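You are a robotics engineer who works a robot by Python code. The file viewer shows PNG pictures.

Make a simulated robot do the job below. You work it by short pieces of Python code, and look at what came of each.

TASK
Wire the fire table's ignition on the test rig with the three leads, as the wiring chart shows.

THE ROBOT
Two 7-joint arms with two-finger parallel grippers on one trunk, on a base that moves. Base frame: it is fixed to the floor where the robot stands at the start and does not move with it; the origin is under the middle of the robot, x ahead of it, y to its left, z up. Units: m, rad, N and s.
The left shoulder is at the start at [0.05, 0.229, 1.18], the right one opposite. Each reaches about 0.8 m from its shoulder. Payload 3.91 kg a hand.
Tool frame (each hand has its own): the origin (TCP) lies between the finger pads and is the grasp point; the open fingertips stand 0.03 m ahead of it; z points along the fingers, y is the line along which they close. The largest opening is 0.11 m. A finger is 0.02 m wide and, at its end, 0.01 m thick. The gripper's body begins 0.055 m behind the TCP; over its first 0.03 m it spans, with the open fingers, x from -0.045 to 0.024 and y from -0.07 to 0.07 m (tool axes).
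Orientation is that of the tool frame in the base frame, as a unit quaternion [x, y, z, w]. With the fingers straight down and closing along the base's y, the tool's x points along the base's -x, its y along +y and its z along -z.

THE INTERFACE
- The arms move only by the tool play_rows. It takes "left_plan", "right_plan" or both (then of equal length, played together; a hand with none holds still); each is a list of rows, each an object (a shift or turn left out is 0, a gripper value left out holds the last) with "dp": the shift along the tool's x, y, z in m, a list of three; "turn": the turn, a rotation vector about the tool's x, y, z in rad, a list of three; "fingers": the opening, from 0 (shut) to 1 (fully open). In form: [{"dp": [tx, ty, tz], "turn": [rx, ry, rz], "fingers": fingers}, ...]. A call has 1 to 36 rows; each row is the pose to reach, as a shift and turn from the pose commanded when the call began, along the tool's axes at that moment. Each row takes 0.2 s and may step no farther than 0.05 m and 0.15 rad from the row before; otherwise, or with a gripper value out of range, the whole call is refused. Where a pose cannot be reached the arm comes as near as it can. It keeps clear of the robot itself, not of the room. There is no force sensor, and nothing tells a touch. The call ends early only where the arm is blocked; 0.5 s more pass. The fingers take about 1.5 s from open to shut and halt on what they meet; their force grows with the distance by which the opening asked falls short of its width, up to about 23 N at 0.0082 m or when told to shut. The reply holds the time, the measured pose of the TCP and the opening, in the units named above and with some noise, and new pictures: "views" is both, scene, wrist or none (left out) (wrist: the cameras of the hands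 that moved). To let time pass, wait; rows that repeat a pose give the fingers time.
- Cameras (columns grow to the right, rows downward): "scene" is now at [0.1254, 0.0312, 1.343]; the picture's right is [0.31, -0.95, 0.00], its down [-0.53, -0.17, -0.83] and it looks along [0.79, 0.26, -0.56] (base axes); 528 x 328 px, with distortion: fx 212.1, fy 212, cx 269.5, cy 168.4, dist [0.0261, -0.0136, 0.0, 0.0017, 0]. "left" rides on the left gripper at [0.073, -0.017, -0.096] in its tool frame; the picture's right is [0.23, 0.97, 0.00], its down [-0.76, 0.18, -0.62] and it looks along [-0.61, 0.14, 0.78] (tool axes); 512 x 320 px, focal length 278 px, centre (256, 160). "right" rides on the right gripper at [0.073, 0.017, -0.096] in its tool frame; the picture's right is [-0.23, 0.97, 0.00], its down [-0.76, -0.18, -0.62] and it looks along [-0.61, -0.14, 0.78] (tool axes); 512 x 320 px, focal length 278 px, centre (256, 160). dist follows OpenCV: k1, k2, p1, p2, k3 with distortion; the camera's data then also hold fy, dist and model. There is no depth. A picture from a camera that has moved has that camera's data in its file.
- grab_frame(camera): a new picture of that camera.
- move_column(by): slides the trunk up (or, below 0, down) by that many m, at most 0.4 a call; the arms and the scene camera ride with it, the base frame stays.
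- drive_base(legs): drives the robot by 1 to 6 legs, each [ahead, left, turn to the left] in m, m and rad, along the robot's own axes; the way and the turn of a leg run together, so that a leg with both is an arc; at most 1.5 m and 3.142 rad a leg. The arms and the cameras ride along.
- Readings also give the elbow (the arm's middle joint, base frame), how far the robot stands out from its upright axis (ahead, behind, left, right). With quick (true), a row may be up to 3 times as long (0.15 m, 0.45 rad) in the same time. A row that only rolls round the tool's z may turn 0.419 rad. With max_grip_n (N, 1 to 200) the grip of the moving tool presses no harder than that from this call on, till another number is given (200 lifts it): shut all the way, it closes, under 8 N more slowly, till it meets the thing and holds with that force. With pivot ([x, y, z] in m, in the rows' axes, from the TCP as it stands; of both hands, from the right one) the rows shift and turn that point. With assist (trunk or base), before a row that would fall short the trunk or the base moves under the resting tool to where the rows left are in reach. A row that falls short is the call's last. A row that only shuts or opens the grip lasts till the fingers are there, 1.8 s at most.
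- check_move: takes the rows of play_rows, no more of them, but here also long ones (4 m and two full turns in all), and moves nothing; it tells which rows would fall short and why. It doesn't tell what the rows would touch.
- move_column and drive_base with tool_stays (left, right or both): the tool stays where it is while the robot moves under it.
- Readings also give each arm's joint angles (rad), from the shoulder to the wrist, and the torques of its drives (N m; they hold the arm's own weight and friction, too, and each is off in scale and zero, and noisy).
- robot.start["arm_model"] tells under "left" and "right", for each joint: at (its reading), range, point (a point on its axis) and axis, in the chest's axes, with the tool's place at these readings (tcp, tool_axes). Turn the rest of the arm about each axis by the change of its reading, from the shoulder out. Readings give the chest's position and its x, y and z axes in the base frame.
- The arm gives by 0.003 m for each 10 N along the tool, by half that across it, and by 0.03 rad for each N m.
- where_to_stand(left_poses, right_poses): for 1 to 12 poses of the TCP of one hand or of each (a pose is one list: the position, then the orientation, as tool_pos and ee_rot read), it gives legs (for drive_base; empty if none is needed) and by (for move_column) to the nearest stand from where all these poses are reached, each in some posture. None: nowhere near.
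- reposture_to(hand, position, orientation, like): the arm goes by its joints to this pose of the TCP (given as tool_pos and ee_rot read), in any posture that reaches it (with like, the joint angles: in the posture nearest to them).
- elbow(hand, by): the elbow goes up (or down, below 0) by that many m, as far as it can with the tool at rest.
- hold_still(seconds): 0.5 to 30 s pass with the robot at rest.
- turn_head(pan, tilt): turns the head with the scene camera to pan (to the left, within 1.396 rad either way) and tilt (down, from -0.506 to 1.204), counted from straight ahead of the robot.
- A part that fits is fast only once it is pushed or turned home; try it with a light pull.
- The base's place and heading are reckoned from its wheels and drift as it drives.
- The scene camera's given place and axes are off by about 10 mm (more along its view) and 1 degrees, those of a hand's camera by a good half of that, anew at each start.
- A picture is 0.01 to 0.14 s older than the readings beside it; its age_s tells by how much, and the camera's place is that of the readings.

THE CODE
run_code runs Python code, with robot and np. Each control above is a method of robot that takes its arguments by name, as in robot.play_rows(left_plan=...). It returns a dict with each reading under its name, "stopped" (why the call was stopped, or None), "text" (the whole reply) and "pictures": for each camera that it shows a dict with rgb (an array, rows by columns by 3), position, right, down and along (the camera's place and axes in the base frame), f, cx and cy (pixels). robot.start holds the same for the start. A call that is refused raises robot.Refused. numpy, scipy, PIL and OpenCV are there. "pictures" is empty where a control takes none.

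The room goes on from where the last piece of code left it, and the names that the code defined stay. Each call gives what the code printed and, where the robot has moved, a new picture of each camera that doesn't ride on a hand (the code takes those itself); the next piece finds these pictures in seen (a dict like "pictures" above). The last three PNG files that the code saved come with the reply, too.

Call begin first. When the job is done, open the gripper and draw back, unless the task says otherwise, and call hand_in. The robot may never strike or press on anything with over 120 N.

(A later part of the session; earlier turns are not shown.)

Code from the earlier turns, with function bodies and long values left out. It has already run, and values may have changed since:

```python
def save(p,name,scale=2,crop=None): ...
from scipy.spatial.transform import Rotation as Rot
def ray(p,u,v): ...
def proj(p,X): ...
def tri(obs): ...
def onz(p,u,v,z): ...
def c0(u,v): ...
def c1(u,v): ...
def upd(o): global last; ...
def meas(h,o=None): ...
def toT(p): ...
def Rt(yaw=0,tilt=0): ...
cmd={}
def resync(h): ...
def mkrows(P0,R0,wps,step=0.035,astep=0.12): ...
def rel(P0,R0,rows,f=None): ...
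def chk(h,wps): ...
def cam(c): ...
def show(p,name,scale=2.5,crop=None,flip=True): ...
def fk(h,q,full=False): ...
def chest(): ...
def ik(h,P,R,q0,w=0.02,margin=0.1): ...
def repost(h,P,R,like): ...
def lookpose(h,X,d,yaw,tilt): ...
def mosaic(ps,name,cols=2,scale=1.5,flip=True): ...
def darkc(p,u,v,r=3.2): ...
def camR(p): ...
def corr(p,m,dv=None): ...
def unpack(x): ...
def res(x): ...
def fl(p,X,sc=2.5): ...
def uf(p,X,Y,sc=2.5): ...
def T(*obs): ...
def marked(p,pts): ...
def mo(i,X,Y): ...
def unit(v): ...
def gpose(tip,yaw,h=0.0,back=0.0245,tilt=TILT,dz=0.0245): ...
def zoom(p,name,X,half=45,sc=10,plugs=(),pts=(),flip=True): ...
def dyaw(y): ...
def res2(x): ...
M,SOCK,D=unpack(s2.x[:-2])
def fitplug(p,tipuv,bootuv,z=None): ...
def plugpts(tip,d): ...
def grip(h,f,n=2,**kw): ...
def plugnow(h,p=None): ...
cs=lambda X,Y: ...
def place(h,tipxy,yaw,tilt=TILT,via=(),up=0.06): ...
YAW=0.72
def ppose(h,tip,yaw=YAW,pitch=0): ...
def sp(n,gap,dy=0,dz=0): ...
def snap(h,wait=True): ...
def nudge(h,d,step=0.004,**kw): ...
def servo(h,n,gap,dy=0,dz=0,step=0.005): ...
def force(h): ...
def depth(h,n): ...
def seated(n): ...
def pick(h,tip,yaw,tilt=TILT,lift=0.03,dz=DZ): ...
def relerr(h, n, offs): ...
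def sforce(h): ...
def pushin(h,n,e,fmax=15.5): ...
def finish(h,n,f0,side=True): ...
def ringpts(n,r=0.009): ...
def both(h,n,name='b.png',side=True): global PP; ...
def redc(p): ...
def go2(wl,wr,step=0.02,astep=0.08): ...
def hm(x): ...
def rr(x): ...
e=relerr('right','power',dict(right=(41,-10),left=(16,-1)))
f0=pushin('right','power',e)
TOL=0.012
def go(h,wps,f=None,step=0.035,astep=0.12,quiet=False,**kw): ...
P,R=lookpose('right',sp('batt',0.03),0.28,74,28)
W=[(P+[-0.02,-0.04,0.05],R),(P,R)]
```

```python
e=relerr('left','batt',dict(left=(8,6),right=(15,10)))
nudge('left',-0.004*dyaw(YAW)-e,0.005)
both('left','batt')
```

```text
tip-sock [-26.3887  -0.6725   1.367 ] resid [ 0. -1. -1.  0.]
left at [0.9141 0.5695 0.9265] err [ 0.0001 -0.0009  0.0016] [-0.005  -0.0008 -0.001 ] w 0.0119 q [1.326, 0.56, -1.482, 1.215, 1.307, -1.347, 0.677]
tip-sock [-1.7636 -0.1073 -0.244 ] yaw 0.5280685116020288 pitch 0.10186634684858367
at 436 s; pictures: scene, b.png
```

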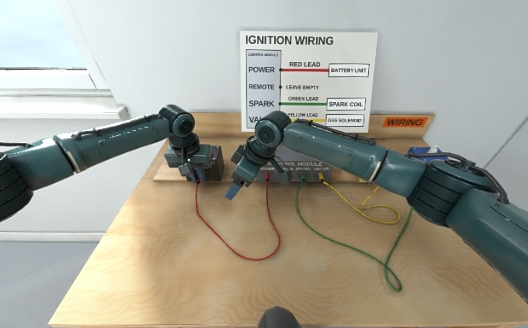

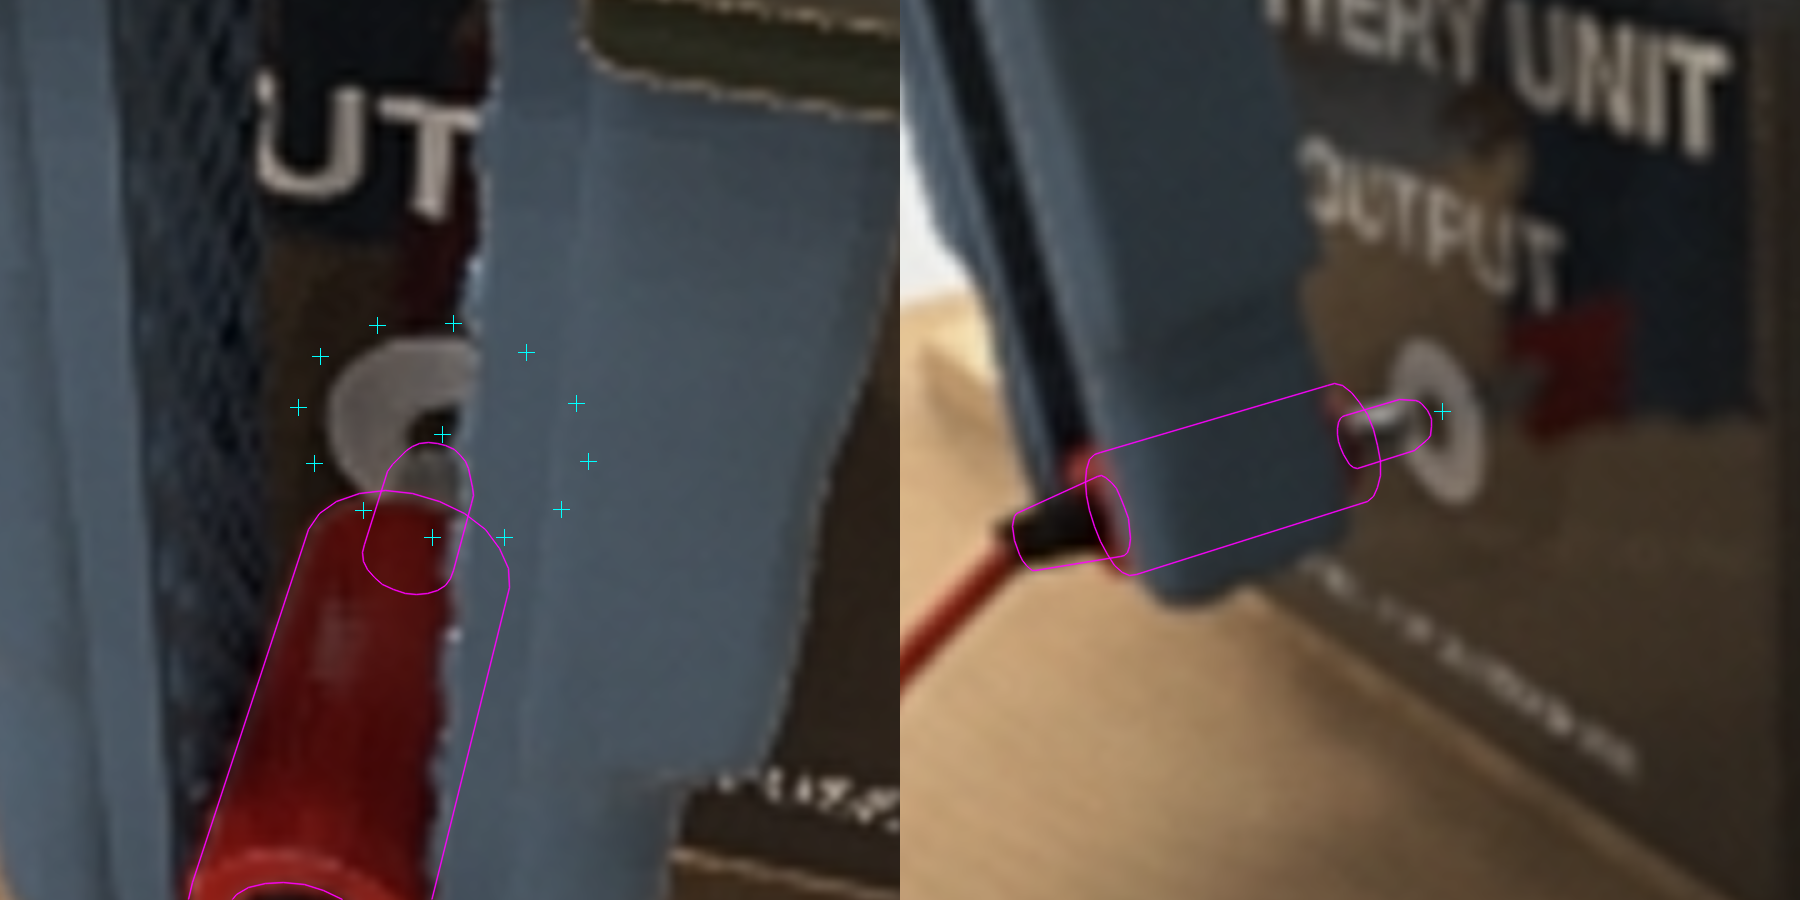

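```python
e=relerr('left','batt',dict(left=(12,-3),right=(-5+15,10+4)))
f0=pushin('left','batt',e)
both('left','batt')
```

```text
tip-sock [-2.9431  0.4104  0.7901] resid [-1.  4.  3. -6.]
cmd 2.0 [ 0.9488 -1.1976 -0.8999] 1.1
cmd 6.0 [ 4.7056 -0.4793 -0.8763] 5.4
cmd 9.0 [ 6.2149 -0.9848 -0.1864] 8.9
cmd 11.0 [ 8.4572 -0.5926 -0.9775] 9.0
cmd 13.0 [10.1615 -0.7991 -0.5663] 8.5
cmd 15.0 [10.8948 -0.5145 -0.9064] 13.2
cmd 17.0 [11.0239 -1.2676 -1.0672] 17.8
tip-sock [11.0327 -1.2156 -1.0827] yaw 0.5679729970296612 pitch -1.0962383939212743
at 442 s; pictures: scene, b.png
```

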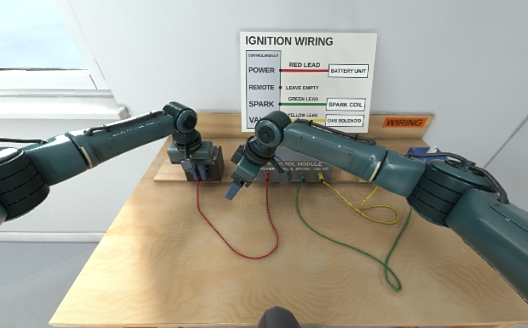

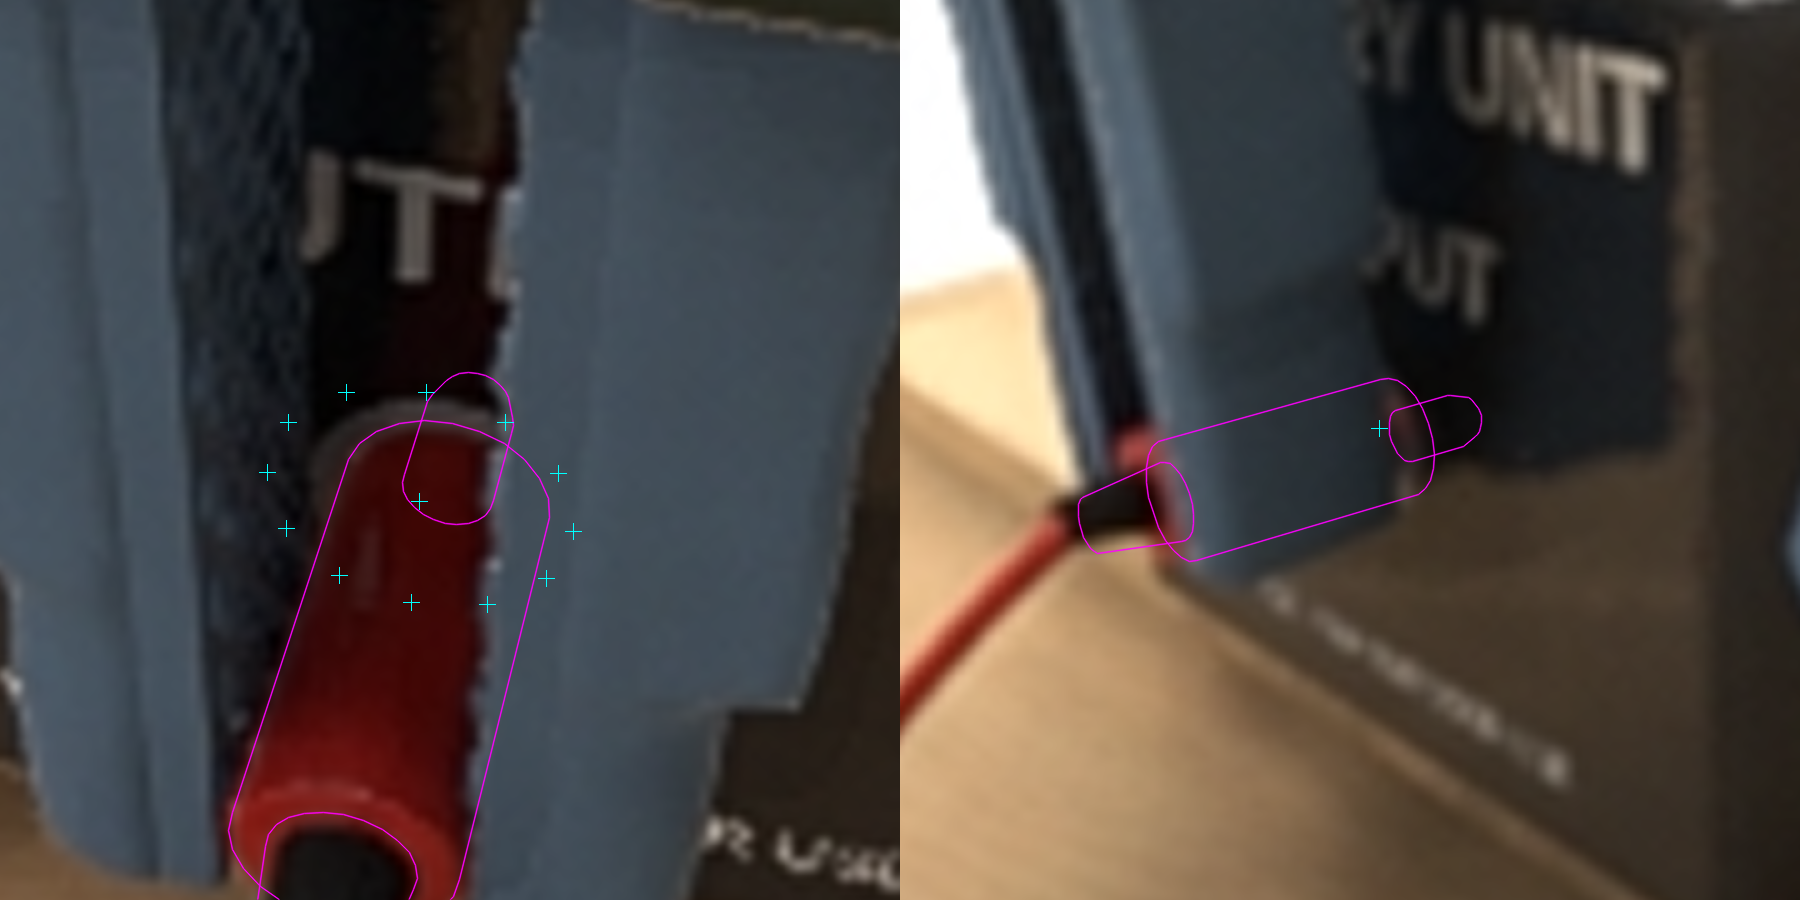

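```python
finish('left','batt',f0)
```

```text
unload [ 9.1586 -0.5253 -0.2508] -1.0
pull [10.8133 -0.7793 -0.3964] -4.8
press [ 8.9176 -1.6534 -1.1153] 11.8
rest 4.1
left width 0.0278 None
left at [0.9163 0.5704 0.959 ] err [ 0.0002  0.0002 -0.0001] [-0.0029 -0.001  -0.0029] w 0.0278 q [1.367, 0.571, -1.442, 1.239, 1.318, -1.419, 0.674]
at 447 s; pictures: scene, b.png
```

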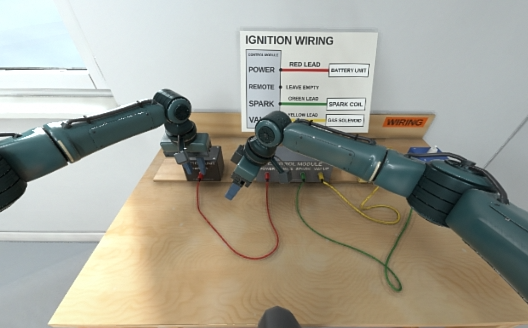

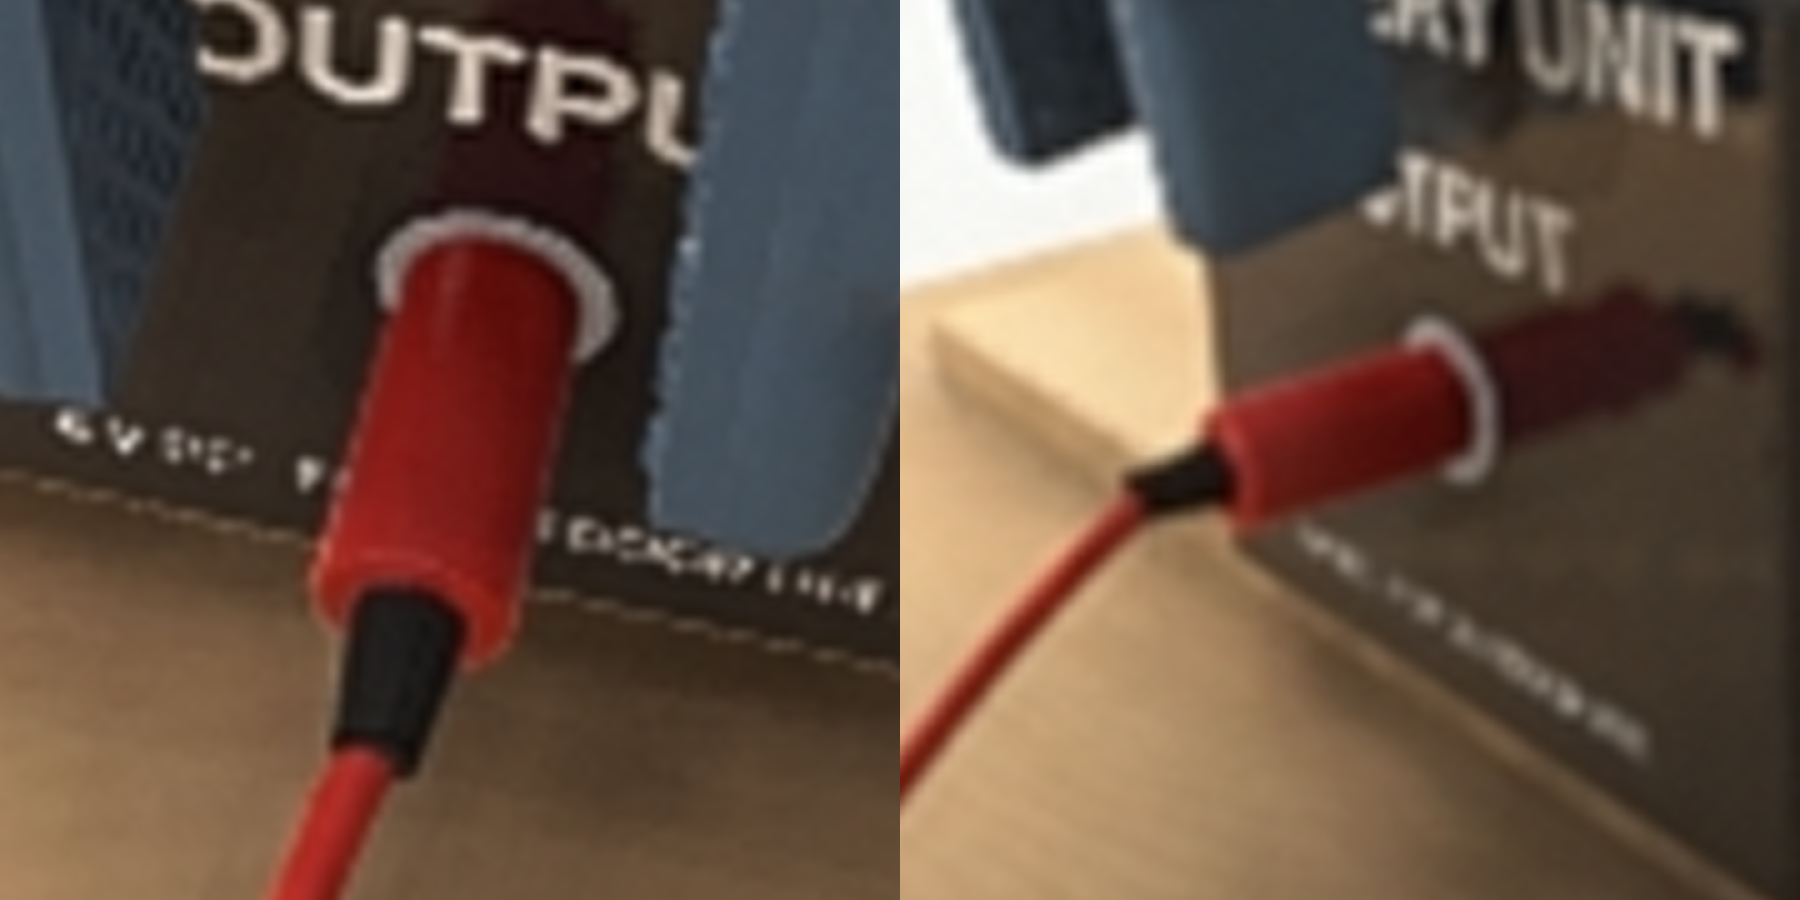

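```python
go('left',[([0.87,0.59,1.03],Rt(0,8)),([0.68,0.72,1.10],Rt(0,8))],f=1.0)
ims=[]
go('right',([0.80,0.36,1.04],Rt(60,25)),f=1.0)
for X,d,yw,tl in [([0.93,0.28,0.91],0.30,45,22),([0.93,0.03,0.91],0.28,45,22),([0.93,-0.12,0.91],0.30,-40,25)]:
    P,R=lookpose('right',X,d,yw,tl)
    c=chk('right',[(P,R)]);print(P,c[:80])
    if c.startswith('every'):
        go('right',(P,R));ims.append(snap('right'))
for i,p in enumerate(ims): show(p,'f%d.png'%i,3,(100,50,420,260))
```

```text
left at [0.6787 0.7237 1.1004] err [-0.0013  0.0037  0.0004] [-0.0042 -0.0008 -0.0004] w 0.1101 q [1.492, 1.494, -1.216, 2.176, 1.637, -1.688, 0.679]
right at [0.7982 0.36   1.0404] err [-0.0018 -0.      0.0004] [-0.0049 -0.0036  0.0024] w 0.1098 q [1.365, 0.452, -1.318, 1.782, 1.311, -1.344, 0.246]
[0.8036 0.189  0.9967] every row is in reach
right at [0.801  0.1869 0.9999] err [-0.0026 -0.0021  0.0032] [0.0027 0.0007 0.0013] w 0.1098 q [1.234, 0.913, -1.285, 1.946, 1.304, -1.283, 0.222]
[ 0.8178 -0.0508  0.9869] every row is in reach
right at [ 0.8171 -0.0526  0.9888] err [-0.0007 -0.0018  0.0019] [0.0027 0.0007 0.0013] w 0.1098 q [1.141, 1.295, -1.196, 1.58, 1.66, -1.203, -0.562]
[0.825  0.0007 0.9886] every row is in reach
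right at [ 0.8234 -0.      0.9908] err [-0.0016 -0.0007  0.0022] [-0.002  -0.004   0.0004] w 0.1098 q [1.162, 1.087, -1.237, 1.859, 0.946, -1.534, 1.445]
at 459 s; pictures: scene, f0.png, f1.png, f2.png
```

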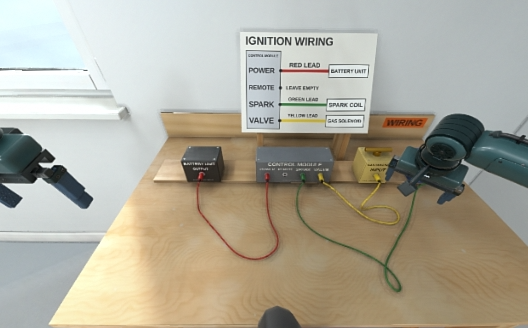

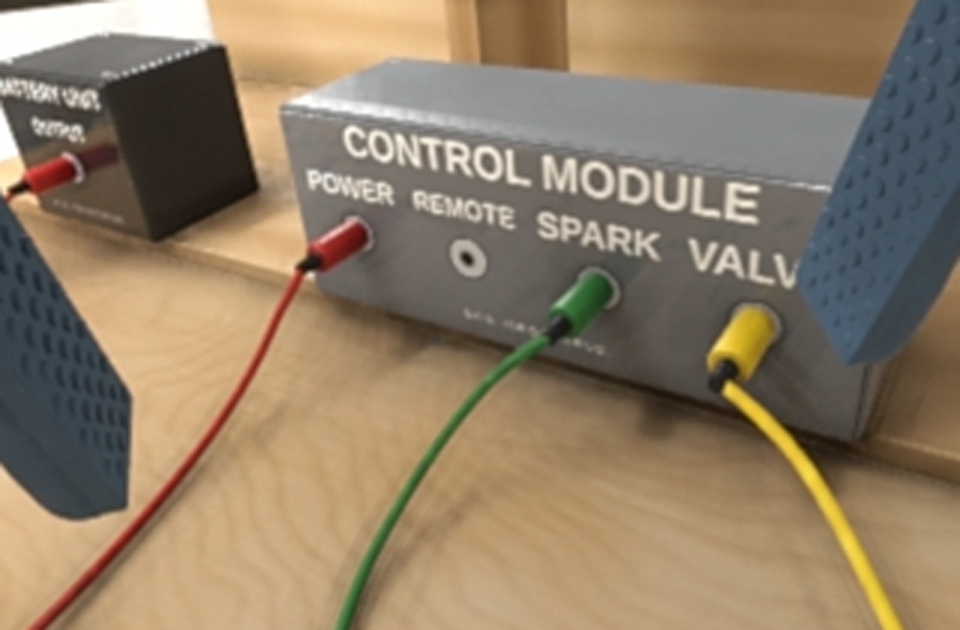

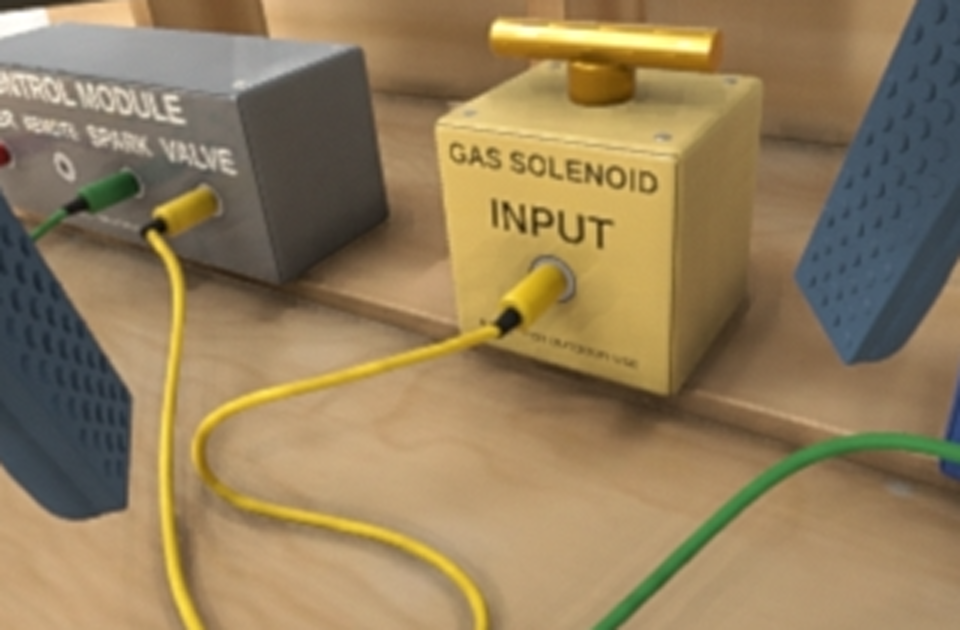

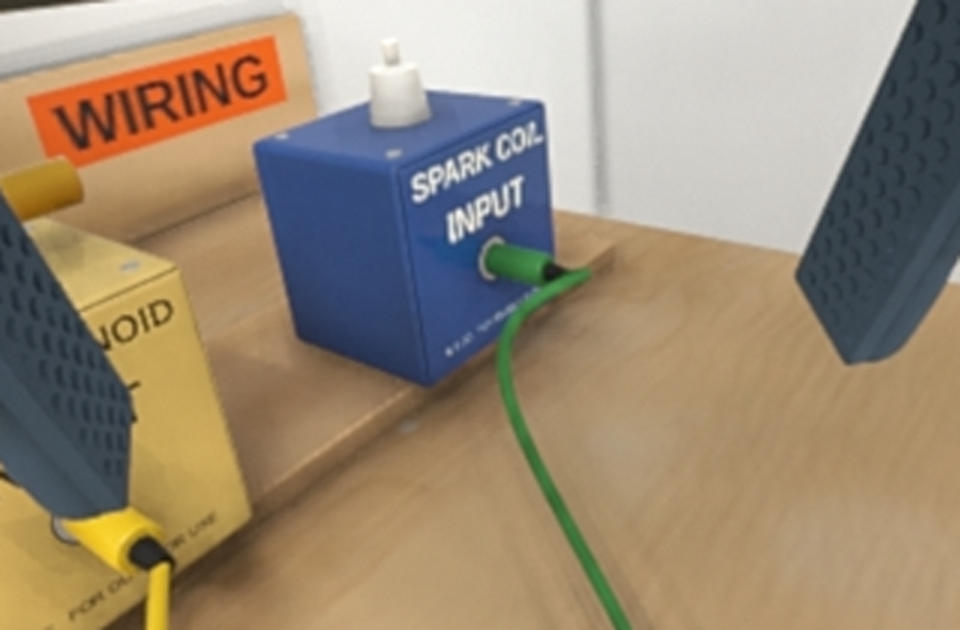

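```python
go('right',[([0.78,-0.02,1.06],Rt(-10,15)),([0.66,-0.04,1.11],Rt(0,8))],f=1.0)
robot.turn_head(pan=-0.12,tilt=0.68)
upd(robot.hold_still(seconds=3))
Sc=cam('scene');show(Sc,'s.png',4,(100,25,440,310),False)
```

```text
right at [ 0.6592 -0.0402  1.1122] err [-0.0008 -0.0002  0.0022] [-0.0004 -0.0012  0.0019] w 0.1098 q [1.297, 1.628, -0.988, 2.169, 1.684, -1.696, 0.555]
at 465 s; pictures: scene, s.png
```

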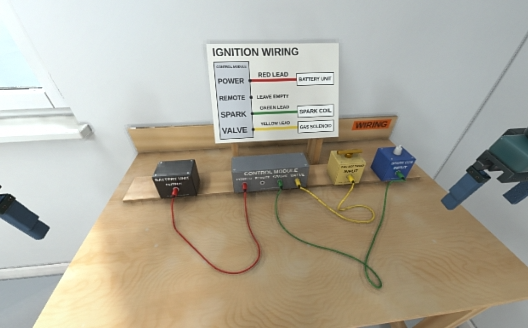

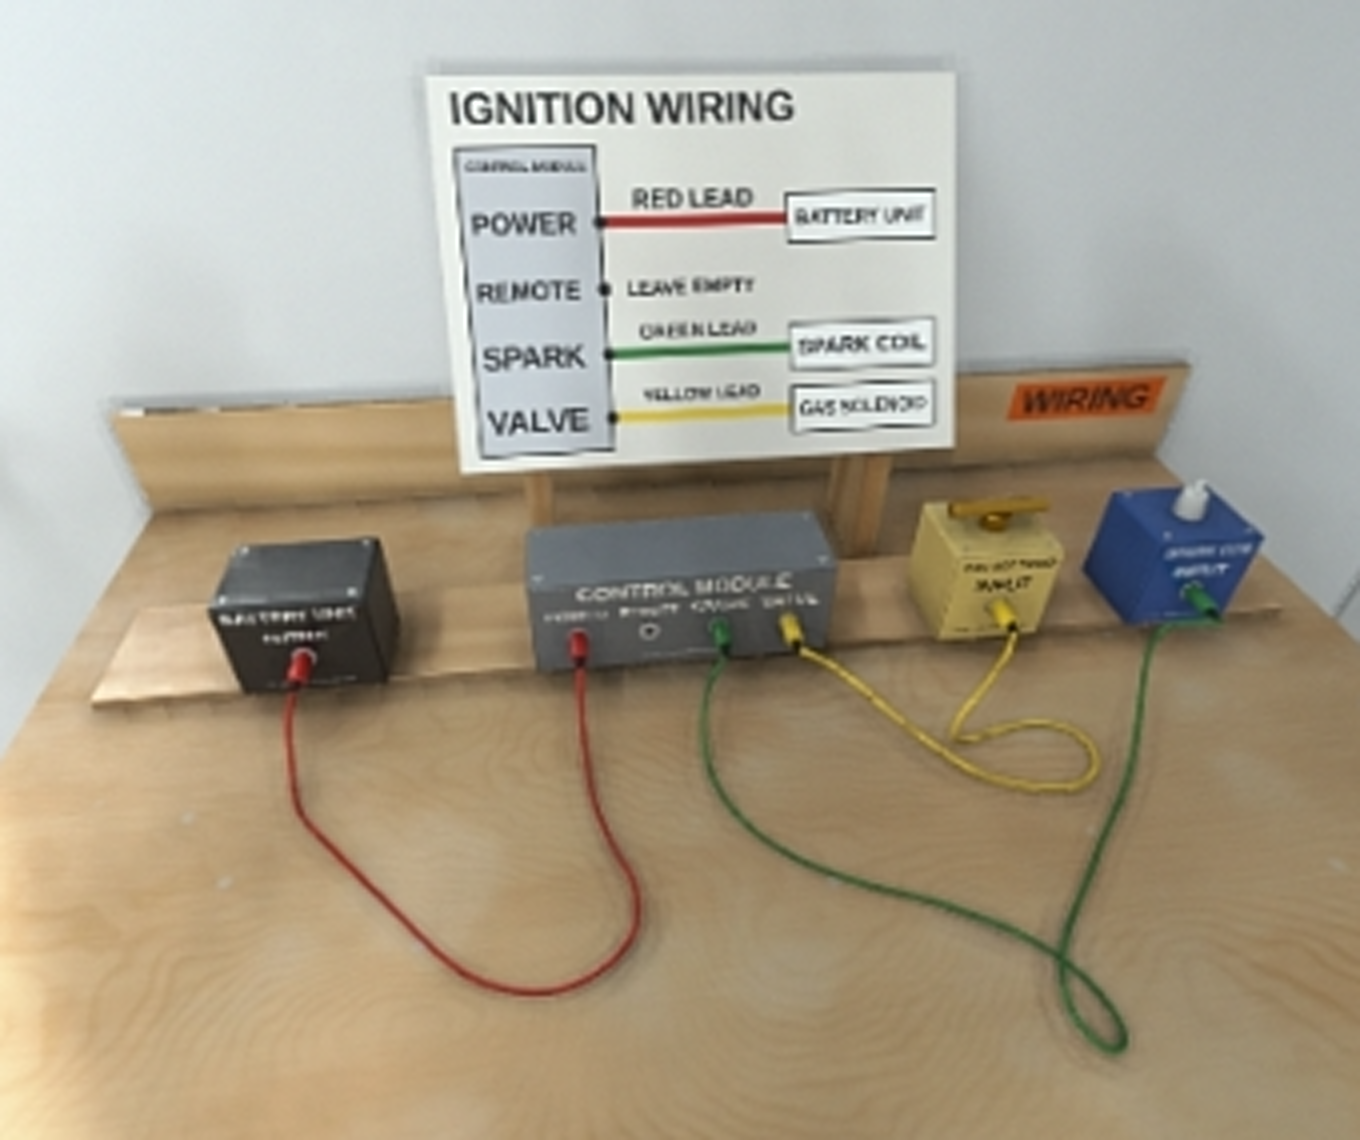

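Request:
hand_in()

```text
Handed in.
```

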